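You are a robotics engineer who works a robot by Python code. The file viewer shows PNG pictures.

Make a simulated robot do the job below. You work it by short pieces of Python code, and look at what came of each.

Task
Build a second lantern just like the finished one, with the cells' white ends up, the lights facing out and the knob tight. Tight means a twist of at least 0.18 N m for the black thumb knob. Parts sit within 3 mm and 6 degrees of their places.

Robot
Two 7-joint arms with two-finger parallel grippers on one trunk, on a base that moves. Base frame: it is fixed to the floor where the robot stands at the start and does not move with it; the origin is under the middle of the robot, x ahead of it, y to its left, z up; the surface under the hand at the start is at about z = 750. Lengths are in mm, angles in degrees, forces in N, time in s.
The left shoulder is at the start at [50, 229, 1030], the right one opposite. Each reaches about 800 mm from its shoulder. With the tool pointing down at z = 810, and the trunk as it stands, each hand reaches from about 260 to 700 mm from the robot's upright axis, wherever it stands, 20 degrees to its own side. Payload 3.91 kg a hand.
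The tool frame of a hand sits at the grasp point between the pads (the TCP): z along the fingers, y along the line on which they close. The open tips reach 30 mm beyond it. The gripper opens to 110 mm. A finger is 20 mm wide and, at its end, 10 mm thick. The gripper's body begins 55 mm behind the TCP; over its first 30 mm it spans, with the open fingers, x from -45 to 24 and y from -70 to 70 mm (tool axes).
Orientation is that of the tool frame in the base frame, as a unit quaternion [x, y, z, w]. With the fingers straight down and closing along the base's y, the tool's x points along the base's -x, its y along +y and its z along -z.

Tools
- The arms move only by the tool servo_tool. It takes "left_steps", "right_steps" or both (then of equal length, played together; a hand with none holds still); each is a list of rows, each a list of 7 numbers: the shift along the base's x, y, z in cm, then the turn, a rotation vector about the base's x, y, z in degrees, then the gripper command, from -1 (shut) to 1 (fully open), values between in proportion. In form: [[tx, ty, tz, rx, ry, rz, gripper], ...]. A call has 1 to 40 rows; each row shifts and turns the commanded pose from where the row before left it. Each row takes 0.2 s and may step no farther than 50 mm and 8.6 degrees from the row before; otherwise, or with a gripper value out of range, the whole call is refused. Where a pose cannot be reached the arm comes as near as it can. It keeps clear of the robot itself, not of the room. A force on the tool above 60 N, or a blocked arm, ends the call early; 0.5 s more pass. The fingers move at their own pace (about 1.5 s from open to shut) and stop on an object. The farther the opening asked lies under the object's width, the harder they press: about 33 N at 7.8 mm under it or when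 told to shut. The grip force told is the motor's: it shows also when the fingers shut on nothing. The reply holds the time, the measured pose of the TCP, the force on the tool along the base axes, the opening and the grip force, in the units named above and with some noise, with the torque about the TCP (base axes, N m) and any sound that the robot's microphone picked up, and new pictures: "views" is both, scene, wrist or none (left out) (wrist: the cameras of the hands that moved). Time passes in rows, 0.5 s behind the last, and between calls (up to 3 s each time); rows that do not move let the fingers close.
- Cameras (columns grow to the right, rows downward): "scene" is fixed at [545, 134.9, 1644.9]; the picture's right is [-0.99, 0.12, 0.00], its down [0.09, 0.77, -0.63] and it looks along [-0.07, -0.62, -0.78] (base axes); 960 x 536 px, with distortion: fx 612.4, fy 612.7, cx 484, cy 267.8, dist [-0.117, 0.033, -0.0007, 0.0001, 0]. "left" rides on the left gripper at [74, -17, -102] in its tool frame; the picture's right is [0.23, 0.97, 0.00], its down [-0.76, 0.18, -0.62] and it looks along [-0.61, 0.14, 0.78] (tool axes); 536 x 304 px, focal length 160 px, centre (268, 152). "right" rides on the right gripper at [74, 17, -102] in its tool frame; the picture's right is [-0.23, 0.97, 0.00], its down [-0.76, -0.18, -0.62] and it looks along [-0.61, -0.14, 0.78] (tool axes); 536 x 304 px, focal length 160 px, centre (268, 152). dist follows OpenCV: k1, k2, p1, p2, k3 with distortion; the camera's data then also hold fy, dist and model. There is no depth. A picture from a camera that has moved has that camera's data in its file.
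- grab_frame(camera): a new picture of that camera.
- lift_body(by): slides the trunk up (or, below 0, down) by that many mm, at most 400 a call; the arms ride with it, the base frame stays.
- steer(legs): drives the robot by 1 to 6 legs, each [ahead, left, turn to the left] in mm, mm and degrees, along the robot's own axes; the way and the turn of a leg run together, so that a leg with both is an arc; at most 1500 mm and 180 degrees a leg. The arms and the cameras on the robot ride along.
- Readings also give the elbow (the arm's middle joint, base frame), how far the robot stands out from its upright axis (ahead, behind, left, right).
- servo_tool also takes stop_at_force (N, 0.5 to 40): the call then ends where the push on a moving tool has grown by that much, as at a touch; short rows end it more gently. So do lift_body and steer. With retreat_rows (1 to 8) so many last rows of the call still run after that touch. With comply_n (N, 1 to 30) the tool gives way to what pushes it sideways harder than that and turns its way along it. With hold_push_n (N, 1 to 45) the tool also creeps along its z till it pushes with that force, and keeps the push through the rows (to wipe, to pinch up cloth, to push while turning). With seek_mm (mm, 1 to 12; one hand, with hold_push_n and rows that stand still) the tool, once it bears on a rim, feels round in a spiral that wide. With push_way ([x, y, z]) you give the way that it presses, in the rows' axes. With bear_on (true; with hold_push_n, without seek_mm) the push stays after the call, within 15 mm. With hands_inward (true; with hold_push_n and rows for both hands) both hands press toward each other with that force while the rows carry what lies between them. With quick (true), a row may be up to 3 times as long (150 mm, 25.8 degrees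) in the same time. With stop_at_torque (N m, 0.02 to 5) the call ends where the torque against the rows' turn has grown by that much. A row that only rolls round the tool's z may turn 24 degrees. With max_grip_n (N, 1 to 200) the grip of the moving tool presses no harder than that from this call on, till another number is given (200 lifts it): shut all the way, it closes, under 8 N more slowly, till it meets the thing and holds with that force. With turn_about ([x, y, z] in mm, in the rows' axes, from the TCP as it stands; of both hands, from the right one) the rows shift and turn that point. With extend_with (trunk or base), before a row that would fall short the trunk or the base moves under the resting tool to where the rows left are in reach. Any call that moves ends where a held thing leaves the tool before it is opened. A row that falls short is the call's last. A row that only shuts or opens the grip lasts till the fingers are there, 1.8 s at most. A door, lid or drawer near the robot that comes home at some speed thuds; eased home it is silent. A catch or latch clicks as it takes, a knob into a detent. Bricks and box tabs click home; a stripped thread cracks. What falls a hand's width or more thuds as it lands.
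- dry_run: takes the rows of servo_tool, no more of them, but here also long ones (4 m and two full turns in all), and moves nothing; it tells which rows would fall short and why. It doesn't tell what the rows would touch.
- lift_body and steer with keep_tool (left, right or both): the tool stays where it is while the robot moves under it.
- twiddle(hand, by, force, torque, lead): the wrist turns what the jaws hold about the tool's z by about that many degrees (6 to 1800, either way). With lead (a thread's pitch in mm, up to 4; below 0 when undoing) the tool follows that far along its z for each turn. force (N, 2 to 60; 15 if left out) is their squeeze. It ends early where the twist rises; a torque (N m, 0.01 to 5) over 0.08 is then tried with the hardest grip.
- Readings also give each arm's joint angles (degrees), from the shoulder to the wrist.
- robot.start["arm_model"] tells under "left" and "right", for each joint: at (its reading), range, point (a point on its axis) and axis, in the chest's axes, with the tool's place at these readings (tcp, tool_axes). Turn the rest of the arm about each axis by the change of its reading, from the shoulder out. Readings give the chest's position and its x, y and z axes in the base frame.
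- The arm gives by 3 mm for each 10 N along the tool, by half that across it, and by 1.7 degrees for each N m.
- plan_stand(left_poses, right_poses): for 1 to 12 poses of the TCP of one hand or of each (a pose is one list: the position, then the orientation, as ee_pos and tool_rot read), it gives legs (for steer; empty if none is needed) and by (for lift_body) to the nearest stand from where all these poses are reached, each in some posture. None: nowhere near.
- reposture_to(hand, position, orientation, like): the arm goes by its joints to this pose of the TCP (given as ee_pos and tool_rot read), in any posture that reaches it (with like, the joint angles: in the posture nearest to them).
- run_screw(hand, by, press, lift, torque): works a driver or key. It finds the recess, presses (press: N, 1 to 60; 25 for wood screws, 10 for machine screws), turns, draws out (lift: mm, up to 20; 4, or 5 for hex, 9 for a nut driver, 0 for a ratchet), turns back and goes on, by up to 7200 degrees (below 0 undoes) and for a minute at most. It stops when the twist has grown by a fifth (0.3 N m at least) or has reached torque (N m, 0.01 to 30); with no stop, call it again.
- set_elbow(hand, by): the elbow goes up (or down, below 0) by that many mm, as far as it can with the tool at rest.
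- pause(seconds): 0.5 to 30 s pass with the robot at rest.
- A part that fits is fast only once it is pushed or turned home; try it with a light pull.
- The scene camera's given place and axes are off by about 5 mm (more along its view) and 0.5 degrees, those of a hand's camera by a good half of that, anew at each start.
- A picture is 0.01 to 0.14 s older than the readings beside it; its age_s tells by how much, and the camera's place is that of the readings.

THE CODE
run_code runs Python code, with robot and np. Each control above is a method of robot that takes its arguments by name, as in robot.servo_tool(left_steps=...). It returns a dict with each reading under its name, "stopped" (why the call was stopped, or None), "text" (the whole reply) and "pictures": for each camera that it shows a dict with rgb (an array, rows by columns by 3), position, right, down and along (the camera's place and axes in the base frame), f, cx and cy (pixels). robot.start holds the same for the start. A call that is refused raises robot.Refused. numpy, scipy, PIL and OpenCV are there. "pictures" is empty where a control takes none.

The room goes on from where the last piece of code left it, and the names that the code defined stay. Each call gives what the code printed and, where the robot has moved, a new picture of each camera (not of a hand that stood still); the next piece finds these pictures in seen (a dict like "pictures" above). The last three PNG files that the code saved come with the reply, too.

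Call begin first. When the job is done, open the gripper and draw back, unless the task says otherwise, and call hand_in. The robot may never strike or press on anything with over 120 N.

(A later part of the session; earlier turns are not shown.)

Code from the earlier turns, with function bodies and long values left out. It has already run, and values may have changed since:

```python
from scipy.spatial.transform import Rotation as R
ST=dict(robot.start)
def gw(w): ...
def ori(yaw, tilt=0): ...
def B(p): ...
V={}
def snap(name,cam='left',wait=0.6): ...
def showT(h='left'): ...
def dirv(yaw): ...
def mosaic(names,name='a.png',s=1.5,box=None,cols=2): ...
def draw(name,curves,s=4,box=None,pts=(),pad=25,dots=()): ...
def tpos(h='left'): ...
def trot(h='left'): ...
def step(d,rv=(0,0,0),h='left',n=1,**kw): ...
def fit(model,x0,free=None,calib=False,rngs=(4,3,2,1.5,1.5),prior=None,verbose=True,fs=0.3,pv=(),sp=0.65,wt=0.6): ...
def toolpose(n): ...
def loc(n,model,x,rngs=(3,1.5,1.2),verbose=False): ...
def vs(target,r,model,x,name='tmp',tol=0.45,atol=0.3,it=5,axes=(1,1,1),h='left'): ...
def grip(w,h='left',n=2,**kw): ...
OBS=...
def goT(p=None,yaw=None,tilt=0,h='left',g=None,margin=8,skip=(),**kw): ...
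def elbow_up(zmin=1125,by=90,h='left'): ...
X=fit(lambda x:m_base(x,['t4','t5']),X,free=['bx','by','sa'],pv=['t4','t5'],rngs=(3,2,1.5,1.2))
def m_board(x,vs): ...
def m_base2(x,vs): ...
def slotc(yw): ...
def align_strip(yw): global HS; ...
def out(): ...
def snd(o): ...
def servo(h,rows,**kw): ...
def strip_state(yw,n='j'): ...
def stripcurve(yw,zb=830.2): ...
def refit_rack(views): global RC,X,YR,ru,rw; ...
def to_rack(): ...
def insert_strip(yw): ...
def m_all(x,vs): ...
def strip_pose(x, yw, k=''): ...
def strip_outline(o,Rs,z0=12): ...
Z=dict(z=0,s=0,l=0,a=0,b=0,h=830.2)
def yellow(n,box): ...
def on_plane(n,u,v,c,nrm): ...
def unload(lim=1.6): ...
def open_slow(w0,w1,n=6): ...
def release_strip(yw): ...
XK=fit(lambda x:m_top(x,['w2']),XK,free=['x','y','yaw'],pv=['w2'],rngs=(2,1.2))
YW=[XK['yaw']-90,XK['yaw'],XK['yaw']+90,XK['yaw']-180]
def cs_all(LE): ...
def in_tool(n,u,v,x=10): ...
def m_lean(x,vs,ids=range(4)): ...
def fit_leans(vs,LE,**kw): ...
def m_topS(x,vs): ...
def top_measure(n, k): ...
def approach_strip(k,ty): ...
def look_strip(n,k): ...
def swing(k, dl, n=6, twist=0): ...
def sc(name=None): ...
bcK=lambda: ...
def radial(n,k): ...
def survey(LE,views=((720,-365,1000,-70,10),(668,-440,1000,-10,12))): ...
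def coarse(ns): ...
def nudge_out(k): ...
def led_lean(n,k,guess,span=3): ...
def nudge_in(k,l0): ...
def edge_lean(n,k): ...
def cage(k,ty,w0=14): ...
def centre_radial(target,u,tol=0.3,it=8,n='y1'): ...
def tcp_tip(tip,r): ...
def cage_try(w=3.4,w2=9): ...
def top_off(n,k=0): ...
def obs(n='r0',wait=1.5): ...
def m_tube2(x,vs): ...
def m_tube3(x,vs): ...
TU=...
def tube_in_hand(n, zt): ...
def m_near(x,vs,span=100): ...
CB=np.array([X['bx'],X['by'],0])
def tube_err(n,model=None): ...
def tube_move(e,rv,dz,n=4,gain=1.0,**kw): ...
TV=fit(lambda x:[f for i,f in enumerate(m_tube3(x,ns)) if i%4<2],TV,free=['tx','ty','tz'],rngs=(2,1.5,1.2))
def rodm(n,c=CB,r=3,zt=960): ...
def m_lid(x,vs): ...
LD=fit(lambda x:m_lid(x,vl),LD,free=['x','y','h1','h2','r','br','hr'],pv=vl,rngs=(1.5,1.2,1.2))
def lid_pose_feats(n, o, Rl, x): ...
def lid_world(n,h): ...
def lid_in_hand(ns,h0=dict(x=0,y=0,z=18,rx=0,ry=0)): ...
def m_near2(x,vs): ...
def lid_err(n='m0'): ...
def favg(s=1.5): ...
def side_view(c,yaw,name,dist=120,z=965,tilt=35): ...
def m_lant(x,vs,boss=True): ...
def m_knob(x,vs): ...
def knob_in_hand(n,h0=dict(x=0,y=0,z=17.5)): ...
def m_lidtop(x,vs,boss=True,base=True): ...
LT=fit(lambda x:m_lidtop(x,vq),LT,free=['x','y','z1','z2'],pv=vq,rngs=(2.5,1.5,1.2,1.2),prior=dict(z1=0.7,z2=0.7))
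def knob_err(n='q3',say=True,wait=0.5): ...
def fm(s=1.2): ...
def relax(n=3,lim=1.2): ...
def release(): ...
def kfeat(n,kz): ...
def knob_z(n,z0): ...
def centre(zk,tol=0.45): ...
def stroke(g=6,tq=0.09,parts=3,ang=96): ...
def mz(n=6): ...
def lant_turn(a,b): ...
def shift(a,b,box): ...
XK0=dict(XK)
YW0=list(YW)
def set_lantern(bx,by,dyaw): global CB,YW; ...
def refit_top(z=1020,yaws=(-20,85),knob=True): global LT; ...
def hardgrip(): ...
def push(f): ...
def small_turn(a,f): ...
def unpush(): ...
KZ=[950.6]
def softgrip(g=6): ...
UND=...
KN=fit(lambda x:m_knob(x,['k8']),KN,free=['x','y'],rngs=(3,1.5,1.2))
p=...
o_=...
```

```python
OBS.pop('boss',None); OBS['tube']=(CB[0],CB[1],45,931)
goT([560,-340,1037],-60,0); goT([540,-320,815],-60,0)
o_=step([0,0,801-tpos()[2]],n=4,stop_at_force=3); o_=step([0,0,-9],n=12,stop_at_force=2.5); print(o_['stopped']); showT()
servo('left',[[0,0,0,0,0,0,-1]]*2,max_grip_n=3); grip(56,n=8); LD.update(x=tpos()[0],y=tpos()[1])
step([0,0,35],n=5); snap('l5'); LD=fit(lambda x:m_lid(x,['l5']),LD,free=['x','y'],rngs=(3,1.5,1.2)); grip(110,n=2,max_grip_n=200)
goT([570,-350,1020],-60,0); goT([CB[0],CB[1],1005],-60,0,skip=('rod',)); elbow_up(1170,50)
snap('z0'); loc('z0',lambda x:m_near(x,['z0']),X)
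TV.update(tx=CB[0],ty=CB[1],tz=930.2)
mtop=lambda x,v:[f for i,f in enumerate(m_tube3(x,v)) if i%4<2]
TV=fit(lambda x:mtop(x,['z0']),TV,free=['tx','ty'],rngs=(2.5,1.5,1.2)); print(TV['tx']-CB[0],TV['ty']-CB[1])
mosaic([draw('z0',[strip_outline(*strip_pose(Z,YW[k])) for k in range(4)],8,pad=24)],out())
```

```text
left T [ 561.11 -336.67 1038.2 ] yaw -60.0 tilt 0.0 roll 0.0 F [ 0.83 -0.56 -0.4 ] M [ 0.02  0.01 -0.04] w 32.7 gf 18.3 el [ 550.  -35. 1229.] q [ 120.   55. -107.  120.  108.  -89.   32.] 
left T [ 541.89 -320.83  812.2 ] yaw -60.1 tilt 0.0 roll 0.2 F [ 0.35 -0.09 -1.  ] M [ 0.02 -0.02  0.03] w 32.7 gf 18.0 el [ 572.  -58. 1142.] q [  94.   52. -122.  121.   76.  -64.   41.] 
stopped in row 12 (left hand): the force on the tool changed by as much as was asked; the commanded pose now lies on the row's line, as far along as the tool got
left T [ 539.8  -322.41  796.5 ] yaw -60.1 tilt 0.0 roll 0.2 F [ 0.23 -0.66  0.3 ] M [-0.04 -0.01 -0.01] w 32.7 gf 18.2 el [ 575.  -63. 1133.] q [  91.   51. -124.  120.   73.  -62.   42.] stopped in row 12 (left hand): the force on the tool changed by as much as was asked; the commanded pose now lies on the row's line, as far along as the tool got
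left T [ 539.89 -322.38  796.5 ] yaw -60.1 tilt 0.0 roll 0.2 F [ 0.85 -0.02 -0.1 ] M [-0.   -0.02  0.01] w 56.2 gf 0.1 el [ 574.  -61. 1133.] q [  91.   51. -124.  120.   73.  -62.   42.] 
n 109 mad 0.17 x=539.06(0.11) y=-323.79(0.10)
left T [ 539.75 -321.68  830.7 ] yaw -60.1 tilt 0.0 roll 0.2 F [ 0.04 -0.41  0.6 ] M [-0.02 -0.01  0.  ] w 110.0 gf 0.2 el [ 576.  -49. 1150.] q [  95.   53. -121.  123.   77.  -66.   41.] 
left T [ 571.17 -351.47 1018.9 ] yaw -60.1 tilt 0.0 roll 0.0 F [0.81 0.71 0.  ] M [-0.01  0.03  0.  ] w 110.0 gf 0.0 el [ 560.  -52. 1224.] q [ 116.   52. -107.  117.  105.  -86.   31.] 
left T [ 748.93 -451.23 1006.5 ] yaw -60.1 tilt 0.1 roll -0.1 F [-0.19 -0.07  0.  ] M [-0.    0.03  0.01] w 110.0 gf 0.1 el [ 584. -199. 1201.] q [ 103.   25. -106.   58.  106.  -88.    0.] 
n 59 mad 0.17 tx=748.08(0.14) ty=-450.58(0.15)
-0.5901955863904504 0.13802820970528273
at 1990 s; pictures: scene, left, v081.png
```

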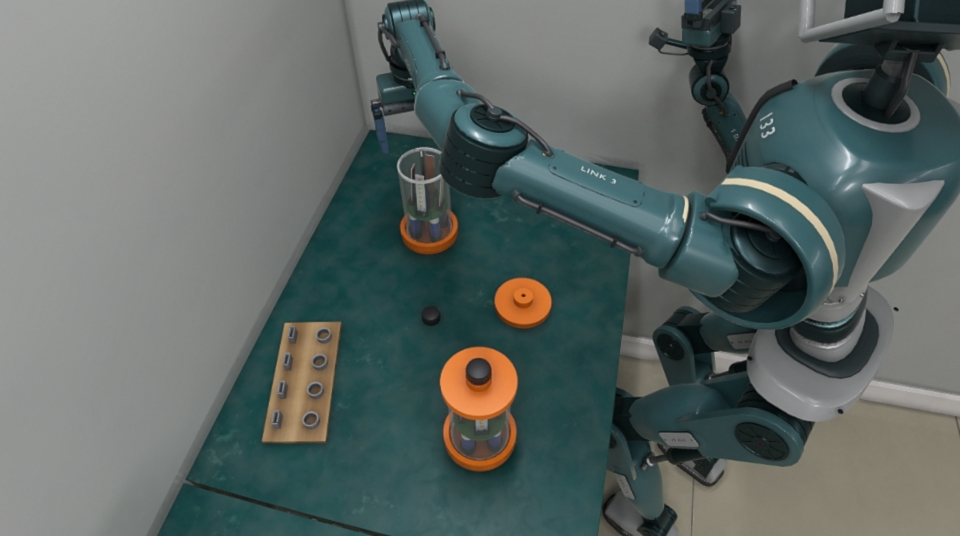

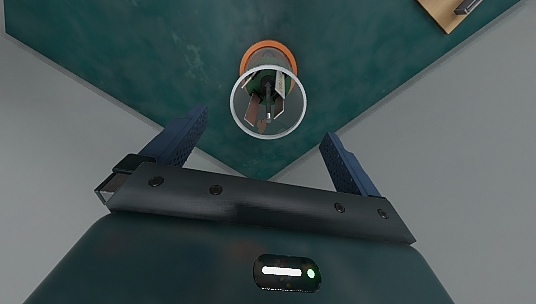

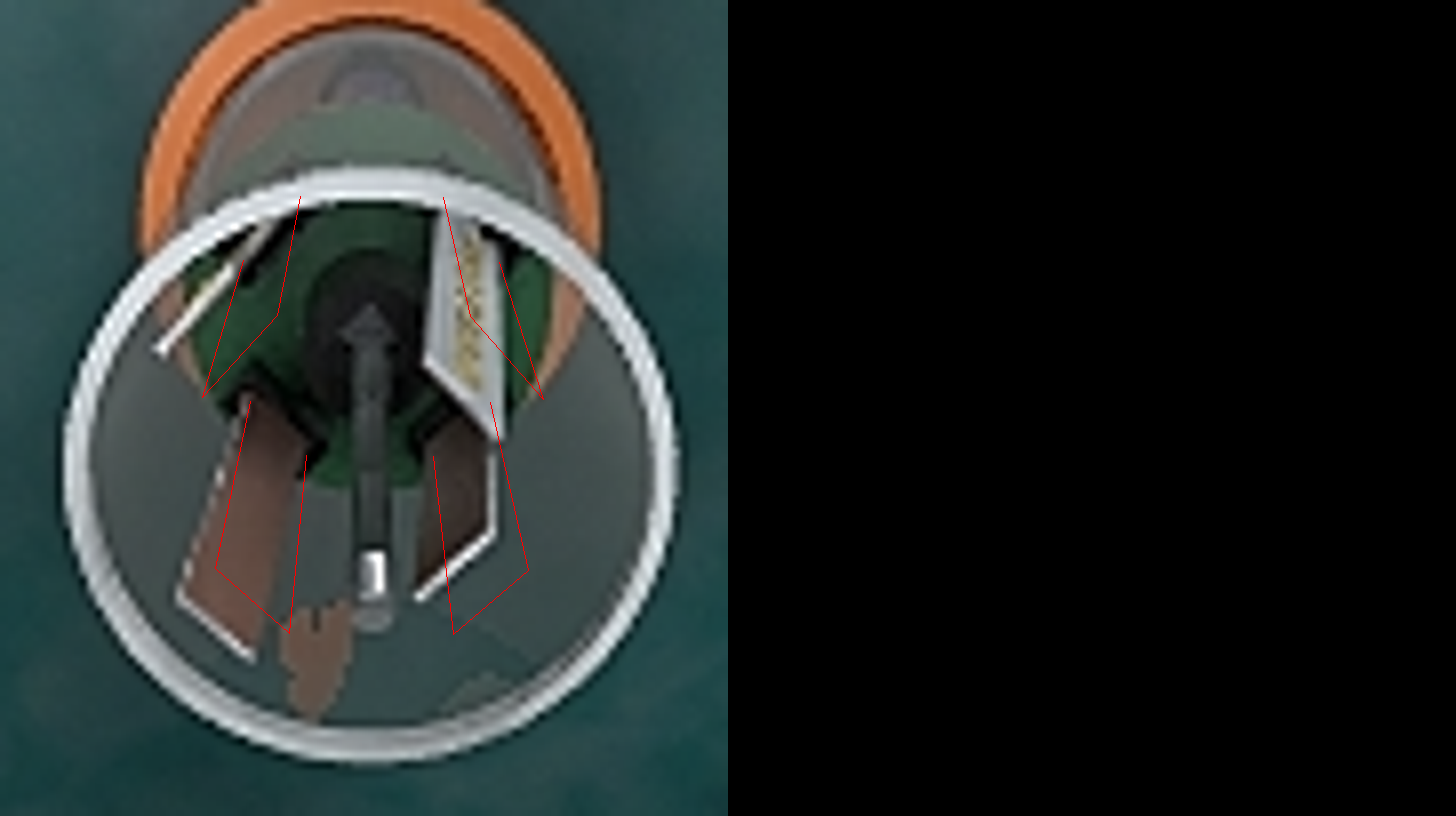

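```python
mt=lambda x,v:mtop(TV,v)+m_near(X,v)
p,r=vs([TV['tx'],TV['ty'],1000],ori(-60,0),mt,X,'t5',tol=1.0,atol=0.25,it=3,axes=(1,1,0))
step([0,0,924-p[2]],n=12,stop_at_force=3); assert not ST['stopped']
p,r=vs([TV['tx'],TV['ty'],924],ori(-60,0),mt,X,'t5',tol=0.6,atol=0.5,it=4,axes=(1,1,0)); print(p)
grip(96,n=4); grip(0,n=8,max_grip_n=6); grip(0,n=4,max_grip_n=20)
step([0,0,15],n=6,stop_at_force=5); assert not ST['stopped']
snap('t7'); TH_,F=tube_in_hand('t7',-6.3); OBS.pop('tube',None)
for dz in (20,20,25,40):
    e,rv,b=tube_err('u1'); o_=step([*np.clip(e*0.5,-0.7,0.7),dz],n=6,stop_at_force=4); assert not o_['stopped']
step([0,0,1150-tpos()[2]],n=10); showT()
goT([600,-470,1150],-60,0,step=20); goT([560,-480,950],-60,0); goT([480,-550,925],-60,0)
o_=step([0,0,917-tpos()[2]],n=4,stop_at_force=3); o_=step([0,0,-9],n=12,stop_at_force=2.5); print(o_['stopped']); showT()
```

```text
vs [-0.5   1.18 -0.  ] [0.04 0.1  0.12] dp [ 1.38 -0.13  0.02]
  vs [-0.18 -0.63 -0.  ] [0.15 0.06 0.07] dp [1.54 0.19 0.16]
  vs [ 0.14 -0.54 -0.  ] [0.08 0.03 0.07] dp [-0.   -0.89  1.3 ]
[ 747.94 -450.03  924.99]
left T [ 748.03 -448.68  924.6 ] yaw -60.0 tilt -0.1 roll -0.1 F [-0.25 -0.51  0.2 ] M [-0.    0.04  0.01] w 95.6 gf 0.1 el [ 588. -204. 1165.] q [  97.   26. -109.   60.  104.  -79.    1.] 
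left T [ 747.88 -448.84  924.7 ] yaw -60.0 tilt -0.1 roll -0.1 F [-0.15 -0.48  0.1 ] M [-0.01 -0.   -0.02] w 87.7 gf 6.6 el [ 588. -204. 1165.] q [  97.   26. -109.   60.  104.  -79.    1.] 
left T [ 747.88 -448.84  924.7 ] yaw -60.0 tilt -0.1 roll -0.1 F [-0.82 -0.08  0.1 ] M [-0.01 -0.07  0.01] w 87.6 gf 18.5 el [ 588. -204. 1165.] q [  97.   26. -109.   60.  104.  -79.    1.] 
n 69 mad 0.13 ax=0.23(0.22) ay=-0.46(0.21) bx=-0.05(0.21) by=0.30(0.20) z=-7.34(0.53)
bottom z 779.2 err [ 1.21 -0.42] tilt fix [ 0.14  0.23 -0.  ] dp [ 1.   1.5 -0.6] F [-0.3  0.4 -1.4]
bottom z 798.3 err [-0.   -0.62] tilt fix [ 0.21  0.16 -0.  ] dp [1.2 1.4 0.6] F [-0.4  0.1 -1.5]
bottom z 818.5 err [ 0.38 -0.56] tilt fix [ 0.05  0.02 -0.  ] dp [ 0.5  0.8 -0.2] F [-0.8 -0.3 -1. ]
bottom z 844.7 err [1.33 1.47] tilt fix [ 0.09  0.18 -0.  ] dp [-0.   0.8  0.8] F [ 0.8  0.3 -1.8]
left T [ 749.1 -449.9 1149.8] yaw -60.1 tilt -0.0 roll -0.2 F [-0.94 -0.65 -1.5 ] M [ 0.02 -0.03 -0.02] w 87.6 gf 19.7 el [ 560. -232. 1259.] q [ 114.   18. -102.   41.  109. -104.   -7.] 
left T [ 598.17 -468.53 1150.6 ] yaw -60.0 tilt 0.1 roll -0.1 F [-0.21 -0.6  -1.3 ] M [ 0.01  0.03 -0.01] w 87.6 gf 19.6 el [ 554. -177. 1283.] q [121.  27. -99.  82. 117. -99.  25.] 
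left T [ 560.1  -481.44  946.7 ] yaw -59.5 tilt 0.1 roll -0.1 F [ 0.62 -1.48 -1.2 ] M [-0.01  0.02  0.02] w 87.6 gf 19.6 el [ 582. -190. 1209.] q [ 106.   27. -110.   99.  102.  -75.   39.] 
left T [ 478.81 -547.94  929.4 ] yaw -60.0 tilt -0.1 roll -0.1 F [-0.56 -0.83 -0.9 ] M [-0.04 -0.03 -0.01] w 87.6 gf 18.9 el [ 565. -272. 1205.] q [ 103.   12. -109.   97.  102.  -73.   51.] 
stopped in row 5 (left hand): the force on the tool changed by as much as was asked; the commanded pose now lies on the row's line, as far along as the tool got
left T [ 480.03 -549.    912.8 ] yaw -60.0 tilt -0.0 roll -0.2 F [-0.08  0.82  0.  ] M [ 0.   -0.01  0.  ] w 87.6 gf 19.2 el [ 565. -275. 1193.] q [ 102.   11. -110.   96.  100.  -72.   51.] stopped in row 5 (left hand): the force on the tool changed by as much as was asked; the commanded pose now lies on the row's line, as far along as the tool got
at 2022 s; pictures: scene, left
```

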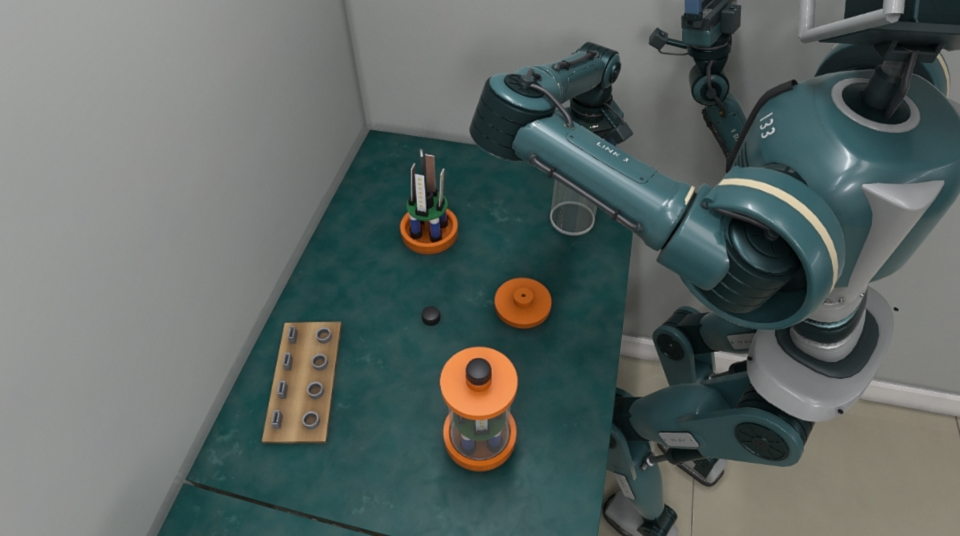

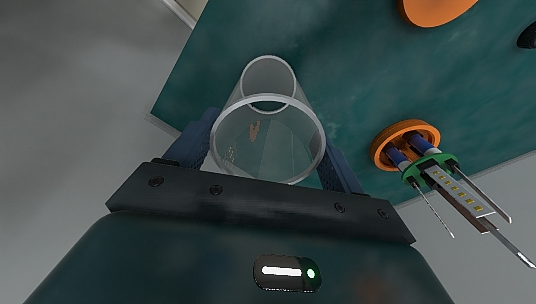

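```python
grip(0,n=3,max_grip_n=3); grip(108,n=10); TU.update(tx=tpos()[0],ty=tpos()[1])
step([0,0,30],n=5,stop_at_force=3); assert not ST['stopped']; step([0,0,40],n=4); grip(100,n=2,max_grip_n=200)
snap('t2'); TU=fit(lambda x:m_tube3(x,['t2']),TU,free=['tx','ty'],rngs=(2.5,1.5,1.2)); OBS['tube']=(TU['tx'],TU['ty'],45,919)
goT([620,-470,1020],-60,0)
ns=[]
for i,(a,b_,c_,y,t) in enumerate(((722,-368,1000,-70,10),(672,-443,1000,-10,12),(748,-451,1008,60,0),(748,-451,1008,-40,0))):
    goT([a,b_,c_],y,t,g=gw(100),say=False,skip=('rod',)); snap('z%d'%i); ns.append('z%d'%i)
def m_all(x):
    X['bx'],X['by']=x['bx'],x['by']; return m_board(x,ns)+m_base2(X,ns)
x=fit(m_all,dict(XK,bx=X['bx'],by=X['by']),free=['x','y','z','yaw','bx','by'],pv=ns,rngs=(2.5,1.5,1.2,1.2))
X['bx'],X['by']=x['bx'],x['by']; XK.update(x=x['x'],y=x['y'],yaw=x['yaw']); CB=np.array([X['bx'],X['by'],0]); YW=[y+XK['yaw']-XK0['yaw'] for y in YW0]; print(YW)
OBS['rod']=(CB[0],CB[1],3,961); OBS['base']=(CB[0],CB[1],55,774)
LE=coarse(ns[:2]); print(LE); XL=fit_leans(ns[:3],LE)
```

```text
left T [ 480.12 -548.96  912.8 ] yaw -60.0 tilt -0.0 roll -0.2 F [0.56 0.83 0.1 ] M [-0.03  0.01  0.01] w 87.9 gf 3.8 el [ 565. -275. 1193.] q [ 102.   11. -110.   96.  100.  -72.   51.] 
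left T [ 480.12 -548.96  912.8 ] yaw -60.0 tilt -0.0 roll -0.2 F [ 0.65  0.86 -0.2 ] M [-0.01 -0.01 -0.01] w 107.8 gf 0.0 el [ 565. -275. 1193.] q [ 102.   11. -110.   96.  100.  -72.   51.] 
left T [ 479.87 -549.16  983.3 ] yaw -60.0 tilt -0.0 roll -0.2 F [-0.22 -0.29  0.6 ] M [-0.01 -0.03  0.01] w 99.7 gf 0.0 el [ 562. -264. 1224.] q [ 107.   13. -103.   96.  106.  -79.   50.] 
n 116 mad 0.35 tx=481.35(0.14) ty=-551.76(0.15)
left T [ 623.41 -468.9  1020.9 ] yaw -60.1 tilt 0.1 roll 0.2 F [ 0.13 -0.38  0.2 ] M [ 0.   -0.03  0.  ] w 99.7 gf 0.0 el [ 577. -169. 1226.] q [ 109.   30. -105.   88.  107.  -86.   25.] 
n 1071 mad 0.19 x=748.31(0.35) y=-450.93(0.34) z=827.49(0.36) yaw=87.69(0.25) bx=748.97(0.34) by=-450.94(0.34)
dp {'z0': [-0.6, 0.0, -0.3], 'z1': [0.1, -0.8, -0.2], 'z2': [1.1, 0.2, -0.2], 'z3': [-0.6, 0.5, -0.6]}
[np.float64(-2.3077395819177724), np.float64(87.69226041808221), np.float64(177.6922604180822), np.float64(-92.30773958191777)]
[np.float64(-5.199999999999999), np.float64(-5.6), np.float64(5.400000000000009), np.float64(5.000000000000011)]
0 yaw -2 lean -5.3 side -0.2 twist 1.3 foot 0.5 0.3 z 830.4 | middle in -3.7 top in -7.8 lat 0.4
1 yaw 88 lean -5.5 side -0.0 twist -1.2 foot 0.7 0.1 z 830.6 | middle in -3.6 top in -7.9 lat 0.3
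2 yaw 178 lean 5.3 side 0.1 twist 0.2 foot -0.5 -0.0 z 830.3 | middle in 3.7 top in 7.8 lat -0.1
3 yaw -92 lean 5.4 side -0.3 twist -1.5 foot -0.6 0.2 z 830.5 | middle in 3.7 top in 7.9 lat 0.4
at 2044 s; pictures: scene, left, v082.png
```

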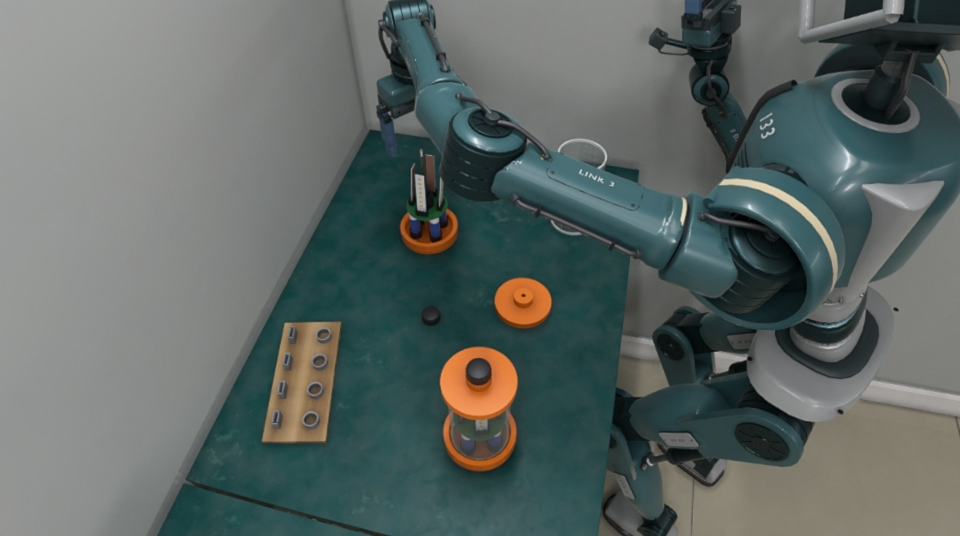

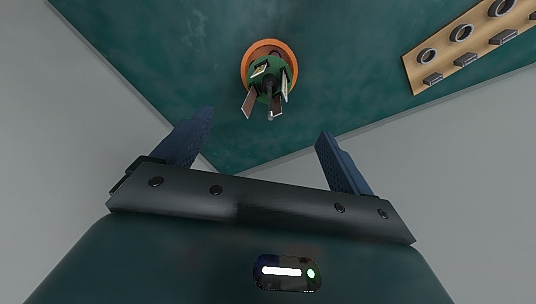

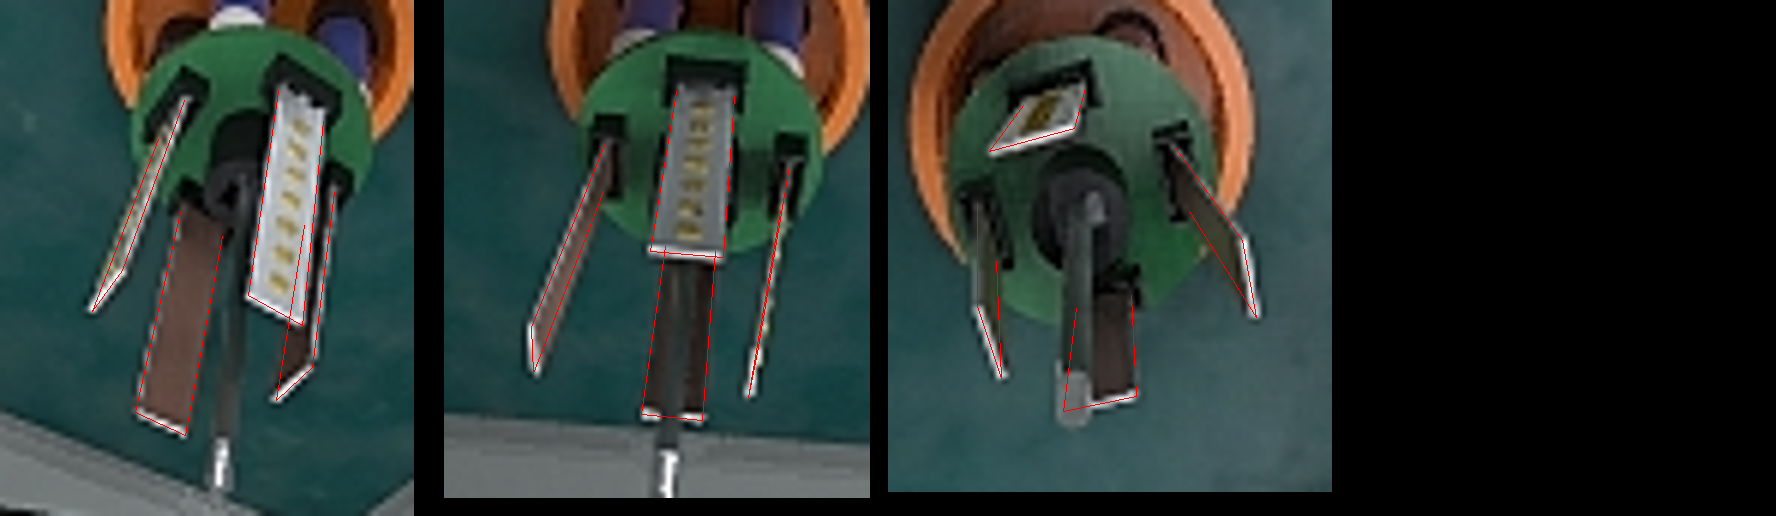

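```python
def cur_yaw():
    xa=trot().apply([-1,0,0]); y=np.degrees(np.arctan2(xa[1],xa[0])); j7=ST['left_joint angles'][6]
    return y+360*round(((j7-62)-y)/360)
def roll_to(y):
    d=y-cur_yaw()
    if abs(d)>100: step([0,0,0],[0,0,d],n=int(abs(d)/8)+1) if abs(d)<310 else None
def sobs(k,n='r0',wait=1.0):
    c=slotc(YW[k]); u=dirv(YW[k]); snap(n,wait=wait); p,r=loc(n,lambda x:m_topS(x,[n]),XK); rad=(p-c)@u; w=V[n]['w']; f,t=top_off(n,k)
    print('   tool %.2f lat %.1f z %.1f w %.1f | foot %.2f top %.2f'%(rad,(p-c)@dirv(YW[k]+90),p[2],w,f,t)); return rad,w,f,t
def go_radial(k,tr,tol=0.25,it=9):
    c=slotc(YW[k]); u=dirv(YW[k]); tt=dirv(YW[k]+90)
    for i in range(it):
        snap('y2'); p,r=loc('y2',lambda x:m_topS(x,['y2']),XK); e=tr-(p-c)@u; lat=(p-c)@tt
        if abs(e)<tol: break
        step(e*0.85*u-(0.6*lat if abs(lat)>1.2 else 0)*tt+[0,0,1.2 if p[2]<939.5 else -1.2],n=max(3,int(abs(e)/0.3)))
    print('   at radial %.2f after %d'%(tr-e,i))
def enter(k,l):
    c=slotc(YW[k]); u=dirv(YW[k]); tt=dirv(YW[k]+90); ty=YW[k]-90 if YW[k]-90>-200 else YW[k]+270
    r0=ori(ty,0); rr=R.from_rotvec(np.radians(-10)*tt)*r0 if l>0 else r0; tipc=c+(3.8 if l>0 else -5.0)*u
    step([0,0,max(0,1012-tpos()[2])],n=3) if tpos()[2]<1008 else None
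    roll_to(ty); goT(c+[0,0,1012],ty,0,g=gw(14),skip=('rod',),say=False); grip(14,n=8,max_grip_n=200); elbow_up(1165,50)
    tgt=tcp_tip(tipc+[0,0,976],rr); step(tgt-tpos(),(rr*trot().inv()).as_rotvec(degrees=True),n=4)
    p,r=vs(tgt,rr,m_topS,XK,'y0',tol=0.9,atol=0.5,it=5,axes=(1,1,0))
    step([0,0,-(p+r.apply([0,0,30]))[2]+930],n=9,stop_at_force=2.5); assert not ST['stopped']
    p,r=vs(tcp_tip(tipc+[0,0,930],rr),rr,m_topS,XK,'y0',tol=0.8,atol=0.6,it=5,axes=(1,1,0))
    step([0,0,-(p+r.apply([0,0,30]))[2]+911],n=8,stop_at_force=2.0); assert not ST['stopped']
    snap('y1'); p,r=loc('y1',lambda x:m_topS(x,['y1']),XK)
    step(c+[0,0,940.5]-(1.0 if l>0 else 0)*u-p,(r0*r.inv()).as_rotvec(degrees=True)*(l>0),n=18)
def settle(k,l,tr=0.0):
    u=dirv(YW[k]); grip(4.2,n=16,max_grip_n=4)
    go_radial(k,-np.sign(l)*4.6,tol=0.8,it=3)
    for a in range(6):
        go_radial(k,tr)
        if a>0: grip(4.2,n=14,max_grip_n=4)
        sobs(k,wait=3); grip(9,n=6); sobs(k,wait=0.5); rad,w,f,t=sobs(k,wait=2.5)
        if abs(t)<1.4: return True
        tr=float(np.clip(tr-0.45*np.sign(t),-1.3,1.3))
    return False
def leave(k):
    grip(14,n=8); rad,w,f,t=sobs(k,wait=0.5); step([0,0,16],n=4); step([0,0,56],n=6); grip(14,n=1,max_grip_n=200)
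enter(0,-5.3); ok=settle(0,-5.3); print(ok)
mosaic([draw('r0',[strip_outline(*strip_pose(Z,YW[0]))],10,(240,75,305,155))],out())
```

```text
left T [ 719.98 -452.99 1011.4 ] yaw -91.9 tilt -0.1 roll 0.2 F [-0.06 -0.44  0.5 ] M [-0.    0.01 -0.01] w 13.5 gf 0.0 el [ 584. -182. 1194.] q [ 103.   28. -100.   67.  102.  -91.  -25.] 
  vs [-1.29 -0.76 -0.  ] [-0.3   0.01  0.19] dp [ 1.08 -0.1  -0.01]
  vs [-0.13 -0.38  0.  ] [ 0.38 -0.43  0.12] dp [ 1.09 -0.6  -0.43]
  vs [ 0.5  -0.08  0.  ] [-0.32  0.3   0.19] dp [ 1.86  0.38 -1.12]
  vs [ 1.16 -0.19 -0.  ] [-0.31  0.37  0.15] dp [ 0.31 -0.48 -0.04]
  vs [-0.48  0.17  0.  ] [ 0.3  -0.07 -0.32] dp [-0.14  0.49  0.2 ]
left T [ 721.65 -448.38  938.6 ] yaw -92.0 tilt 0.2 roll 0.0 F [-0.35  0.09 -0.1 ] M [0. 0. 0.] w 3.9 gf 0.1 el [ 588. -180. 1161.] q [  96.   30. -102.   69.   98.  -83.  -24.] 
   at radial 4.34 after 1
   at radial -0.14 after 3
   tool -0.22 lat 1.0 z 939.1 w 3.9 | foot -0.00 top 0.50
left T [ 720.07 -448.41  938.4 ] yaw -92.0 tilt 0.2 roll 0.0 F [ 0.31  0.32 -0.4 ] M [-0.03 -0.01  0.01] w 8.3 gf 0.0 el [ 590. -179. 1165.] q [  96.   30. -102.   69.   98.  -83.  -24.] 
   tool -0.17 lat 0.9 z 939.0 w 8.3 | foot 0.65 top 2.50
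   tool -0.17 lat 0.9 z 939.0 w 8.3 | foot 0.70 top 2.50
   at radial -1.25 after 8
left T [ 721.11 -450.16  940.1 ] yaw -91.9 tilt 0.2 roll 0.0 F [-0.38 -0.13  0.3 ] M [-0.02 -0.02  0.03] w 3.9 gf 0.1 el [ 589. -182. 1165.] q [  97.   30. -104.   69.  100.  -82.  -24.] 
   tool -0.05 lat -0.0 z 940.2 w 3.9 | foot 0.20 top -0.45
left T [ 721.11 -450.16  940.1 ] yaw -91.9 tilt 0.2 roll 0.0 F [-0.56 -0.51  0.9 ] M [ 0.01 -0.01  0.03] w 8.4 gf 0.1 el [ 589. -182. 1165.] q [  97.   30. -104.   69.  100.  -82.  -24.] 
   tool -0.07 lat -0.0 z 940.2 w 8.4 | foot 0.15 top -0.50
   tool -0.04 lat -0.0 z 940.2 w 8.4 | foot 0.30 top -0.45
True
at 2110 s; pictures: scene, left, v083.png
```

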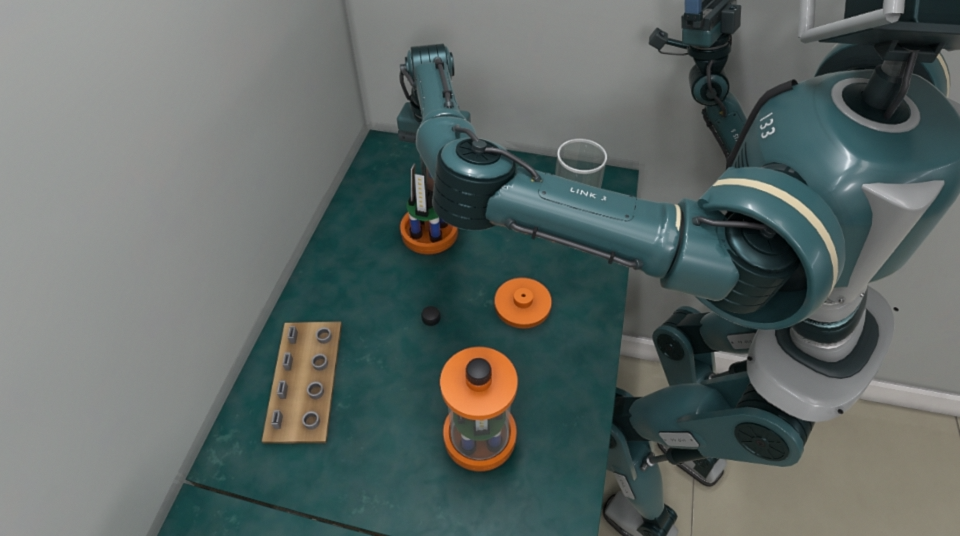

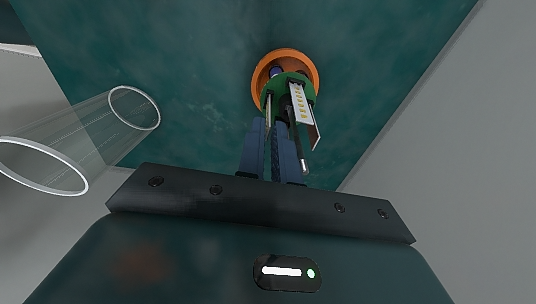

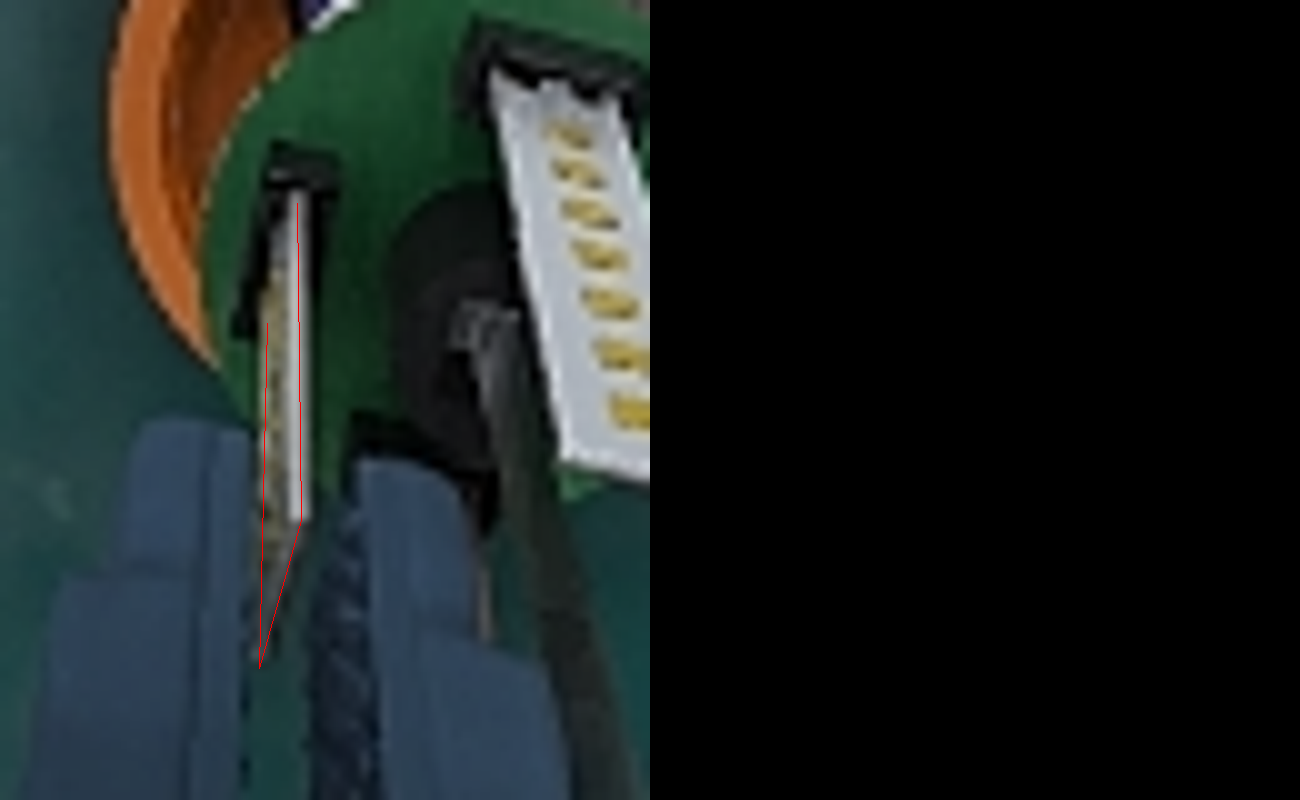

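```python
leave(0)
enter(1,-5.4); ok=settle(1,-5.4); print(ok)
mosaic([draw('r0',[strip_outline(*strip_pose(Z,YW[k])) for k in range(4)],8,(235,65,335,165))],out())
```

```text
left T [ 721.11 -450.16  940.1 ] yaw -91.9 tilt 0.2 roll 0.0 F [0. 0. 1.] M [0.   0.   0.01] w 14.2 gf 0.0 el [ 589. -182. 1165.] q [  97.   30. -104.   69.  100.  -82.  -24.] 
   tool -0.08 lat -0.0 z 940.1 w 14.2 | foot 0.25 top -0.50
left T [ 719.19 -448.93 1014.4 ] yaw -91.9 tilt 0.2 roll 0.0 F [ 0.38 -0.18 -0.3 ] M [-0.01 -0.03  0.01] w 14.2 gf 0.0 el [ 583. -180. 1197.] q [ 103.   29. -100.   68.  102.  -90.  -25.] 
left T [ 746.4  -476.69 1009.7 ] yaw -2.7 tilt 0.0 roll -0.2 F [-0.32  0.31  0.6 ] M [ 0.02 -0.03  0.03] w 14.2 gf 0.0 el [ 578. -226. 1192.] q [ 102.   20. -104.   51.  105.  -90.   57.] 
  vs [-2.48  0.81  0.  ] [ 0.1  -0.04 -0.11] dp [ 1.25 -0.35 -0.44]
  vs [-0.03 -0.21 -0.  ] [ 0.09 -0.15 -0.19] dp [ 2.08  0.58 -0.9 ]
  vs [0.69 0.66 0.  ] [ 0.05 -0.04 -0.13] dp [0.54 0.24 0.43]
  vs [-0.7  -0.99 -0.  ] [ 0.14 -0.02 -0.21] dp [1.53 0.32 0.52]
  vs [0.1  0.34 0.  ] [ 0.14 -0.07 -0.07] dp [1.66 0.33 0.28]
left T [ 746.67 -477.45  939.6 ] yaw -2.1 tilt -0.1 roll -0.1 F [-1.07 -0.27  0.1 ] M [-0.01  0.01  0.04] w 4.6 gf 0.1 el [ 583. -228. 1160.] q [  96.   21. -106.   53.  103.  -82.   58.] 
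   at radial 4.60 after 2
   at radial 0.02 after 3
   tool 0.08 lat -0.2 z 940.9 w 4.6 | foot 0.30 top -0.45
left T [ 746.87 -476.53  941.3 ] yaw -2.1 tilt -0.1 roll 0.1 F [ 0.86 -0.33 -0.3 ] M [ 0.02 -0.   -0.01] w 8.6 gf 0.0 el [ 581. -227. 1169.] q [  97.   20. -108.   53.  105.  -82.   58.] 
   tool 0.07 lat -0.2 z 940.9 w 8.6 | foot 0.30 top -0.50
   tool 0.08 lat -0.2 z 940.9 w 8.6 | foot 0.30 top -0.50
True
at 2161 s; pictures: scene, left, v084.png
```

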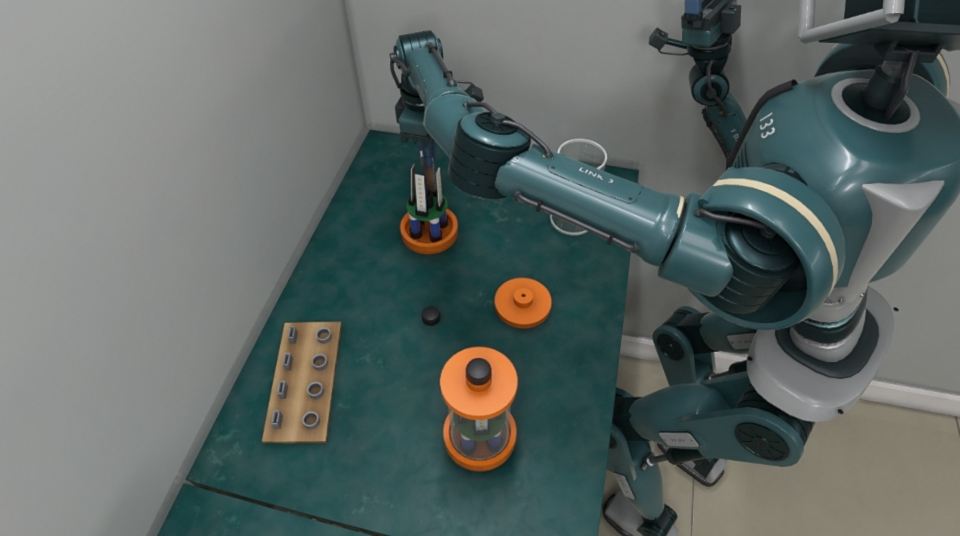

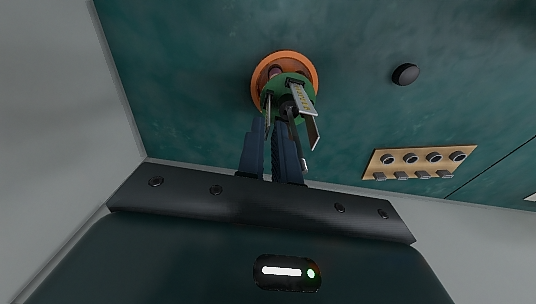

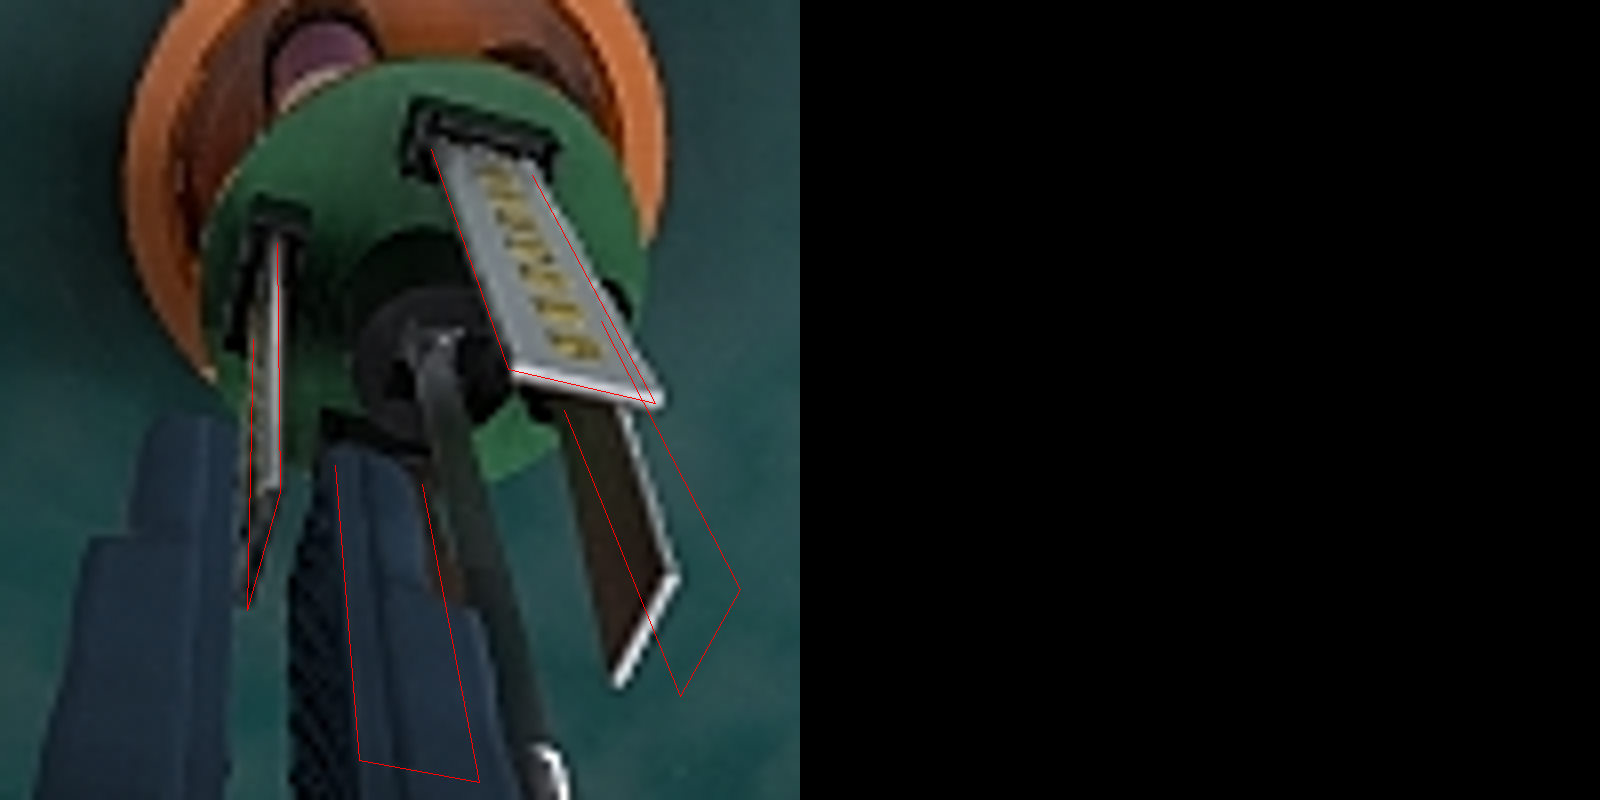

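```python
leave(1)
enter(2,5.3); ok=settle(2,5.3); print(ok)
mosaic([draw('r0',[strip_outline(*strip_pose(Z,YW[k])) for k in range(4)],8,(235,65,335,165))],out())
```

```text
left T [ 746.87 -476.53  941.3 ] yaw -2.1 tilt -0.1 roll 0.1 F [ 0.71 -0.81 -1.2 ] M [0. 0. 0.] w 13.9 gf 0.0 el [ 581. -227. 1169.] q [  97.   20. -108.   53.  105.  -82.   58.] 
   tool 0.03 lat -0.2 z 940.9 w 13.9 | foot 0.25 top -0.55
left T [ 745.11 -479.05 1012.7 ] yaw -2.1 tilt 0.0 roll -0.1 F [0.76 0.26 0.3 ] M [-0.01 -0.04 -0.05] w 13.9 gf 0.0 el [ 575. -230. 1197.] q [ 103.   20. -105.   51.  106.  -90.   58.] 
left T [ 777.66 -452.19 1011.2 ] yaw 87.8 tilt -0.1 roll 0.2 F [-0.18 -0.38  0.  ] M [-0.01  0.04  0.  ] w 13.9 gf 0.0 el [ 580. -226. 1204.] q [ 104.   20. -110.   45.  110.  -89.  140.] 
  vs [ 0.9  -1.22 -0.  ] [0.09 0.16 0.05] dp [ 1.49  1.61 -0.55]
  vs [-0.16 -0.6   0.  ] [0.14 0.2  0.19] dp [ 0.78  1.11 -0.19]
  vs [ 0.18 -0.72 -0.  ] [0.02 0.23 0.04] dp [0.42 0.4  0.06]
left T [ 776.51 -451.32  939.5 ] yaw 87.7 tilt -0.0 roll 0.2 F [0.41 0.35 0.2 ] M [-0.02  0.02 -0.01] w 3.7 gf 0.0 el [ 580. -226. 1174.] q [  99.   21. -114.   48.  111.  -80.  141.] 
   at radial -3.94 after 1
   at radial 0.19 after 5
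   tool 0.17 lat 0.2 z 938.2 w 3.7 | foot -0.20 top -1.05
left T [ 775.48 -452.31  939.2 ] yaw 87.7 tilt 0.0 roll 0.0 F [0.25 0.51 0.1 ] M [-0.02  0.03  0.03] w 8.7 gf 0.1 el [ 583. -223. 1173.] q [  98.   21. -114.   48.  110.  -80.  141.] 
   tool 0.33 lat 0.2 z 939.2 w 8.7 | foot -0.20 top 2.70
   tool 0.35 lat 0.3 z 939.1 w 8.7 | foot -0.20 top 2.70
   at radial -0.56 after 1
left T [ 775.54 -452.5   939.7 ] yaw 87.7 tilt 0.0 roll 0.0 F [0.82 0.08 0.1 ] M [-0.01  0.01  0.01] w 4.4 gf 0.1 el [ 581. -224. 1171.] q [  98.   21. -114.   48.  110.  -80.  141.] 
   tool -0.66 lat 0.2 z 940.5 w 4.4 | foot -0.05 top 0.95
left T [ 775.54 -452.5   939.7 ] yaw 87.7 tilt 0.0 roll 0.0 F [ 0.11 -0.92  0.1 ] M [0.02 0.04 0.01] w 8.6 gf 0.0 el [ 581. -224. 1171.] q [  98.   21. -114.   48.  110.  -80.  141.] 
   tool -0.66 lat 0.2 z 940.4 w 8.6 | foot -0.00 top 2.15
   tool -0.66 lat 0.2 z 940.5 w 8.6 | foot -0.05 top 2.15
   at radial -0.65 after 0
left T [ 775.54 -452.5   939.7 ] yaw 87.7 tilt 0.0 roll 0.0 F [0.15 0.79 0.3 ] M [ 0.03 -0.03 -0.03] w 5.4 gf 0.0 el [ 581. -224. 1171.] q [  98.   21. -114.   48.  110.  -80.  141.] 
   tool -0.67 lat 0.2 z 940.5 w 5.4 | foot -0.25 top 1.25
left T [ 775.54 -452.5   939.7 ] yaw 87.7 tilt 0.0 roll 0.0 F [ 0.02  0.54 -0.3 ] M [ 0.02 -0.   -0.02] w 8.4 gf 0.0 el [ 581. -224. 1171.] q [  98.   21. -114.   48.  110.  -80.  141.] 
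   tool -0.65 lat 0.2 z 940.5 w 8.4 | foot -0.65 top 2.00
   tool -0.65 lat 0.2 z 940.4 w 8.4 | foot -0.20 top 2.05
   at radial -0.85 after 8
left T [ 776.43 -452.3   938.7 ] yaw 87.7 tilt 0.3 roll 0.1 F [ 0.38 -0.18 -0.1 ] M [ 0.06  0.01 -0.02] w 3.9 gf 0.1 el [ 580. -228. 1172.] q [  98.   20. -114.   47.  110.  -81.  140.] 
   tool -1.75 lat 0.3 z 939.7 w 3.9 | foot -0.95 top -0.10
left T [ 776.39 -452.2   938.7 ] yaw 87.7 tilt 0.3 roll 0.1 F [ 0.04 -0.41  0.7 ] M [-0.01 -0.03  0.02] w 9.9 gf 0.0 el [ 580. -228. 1172.] q [  98.   20. -114.   47.  110.  -81.  140.] 
   tool -1.80 lat 0.3 z 939.8 w 9.9 | foot -1.20 top 1.25
   tool -1.77 lat 0.3 z 939.6 w 9.9 | foot -1.20 top 1.20
True
at 2256 s; pictures: scene, left, v085.png
```

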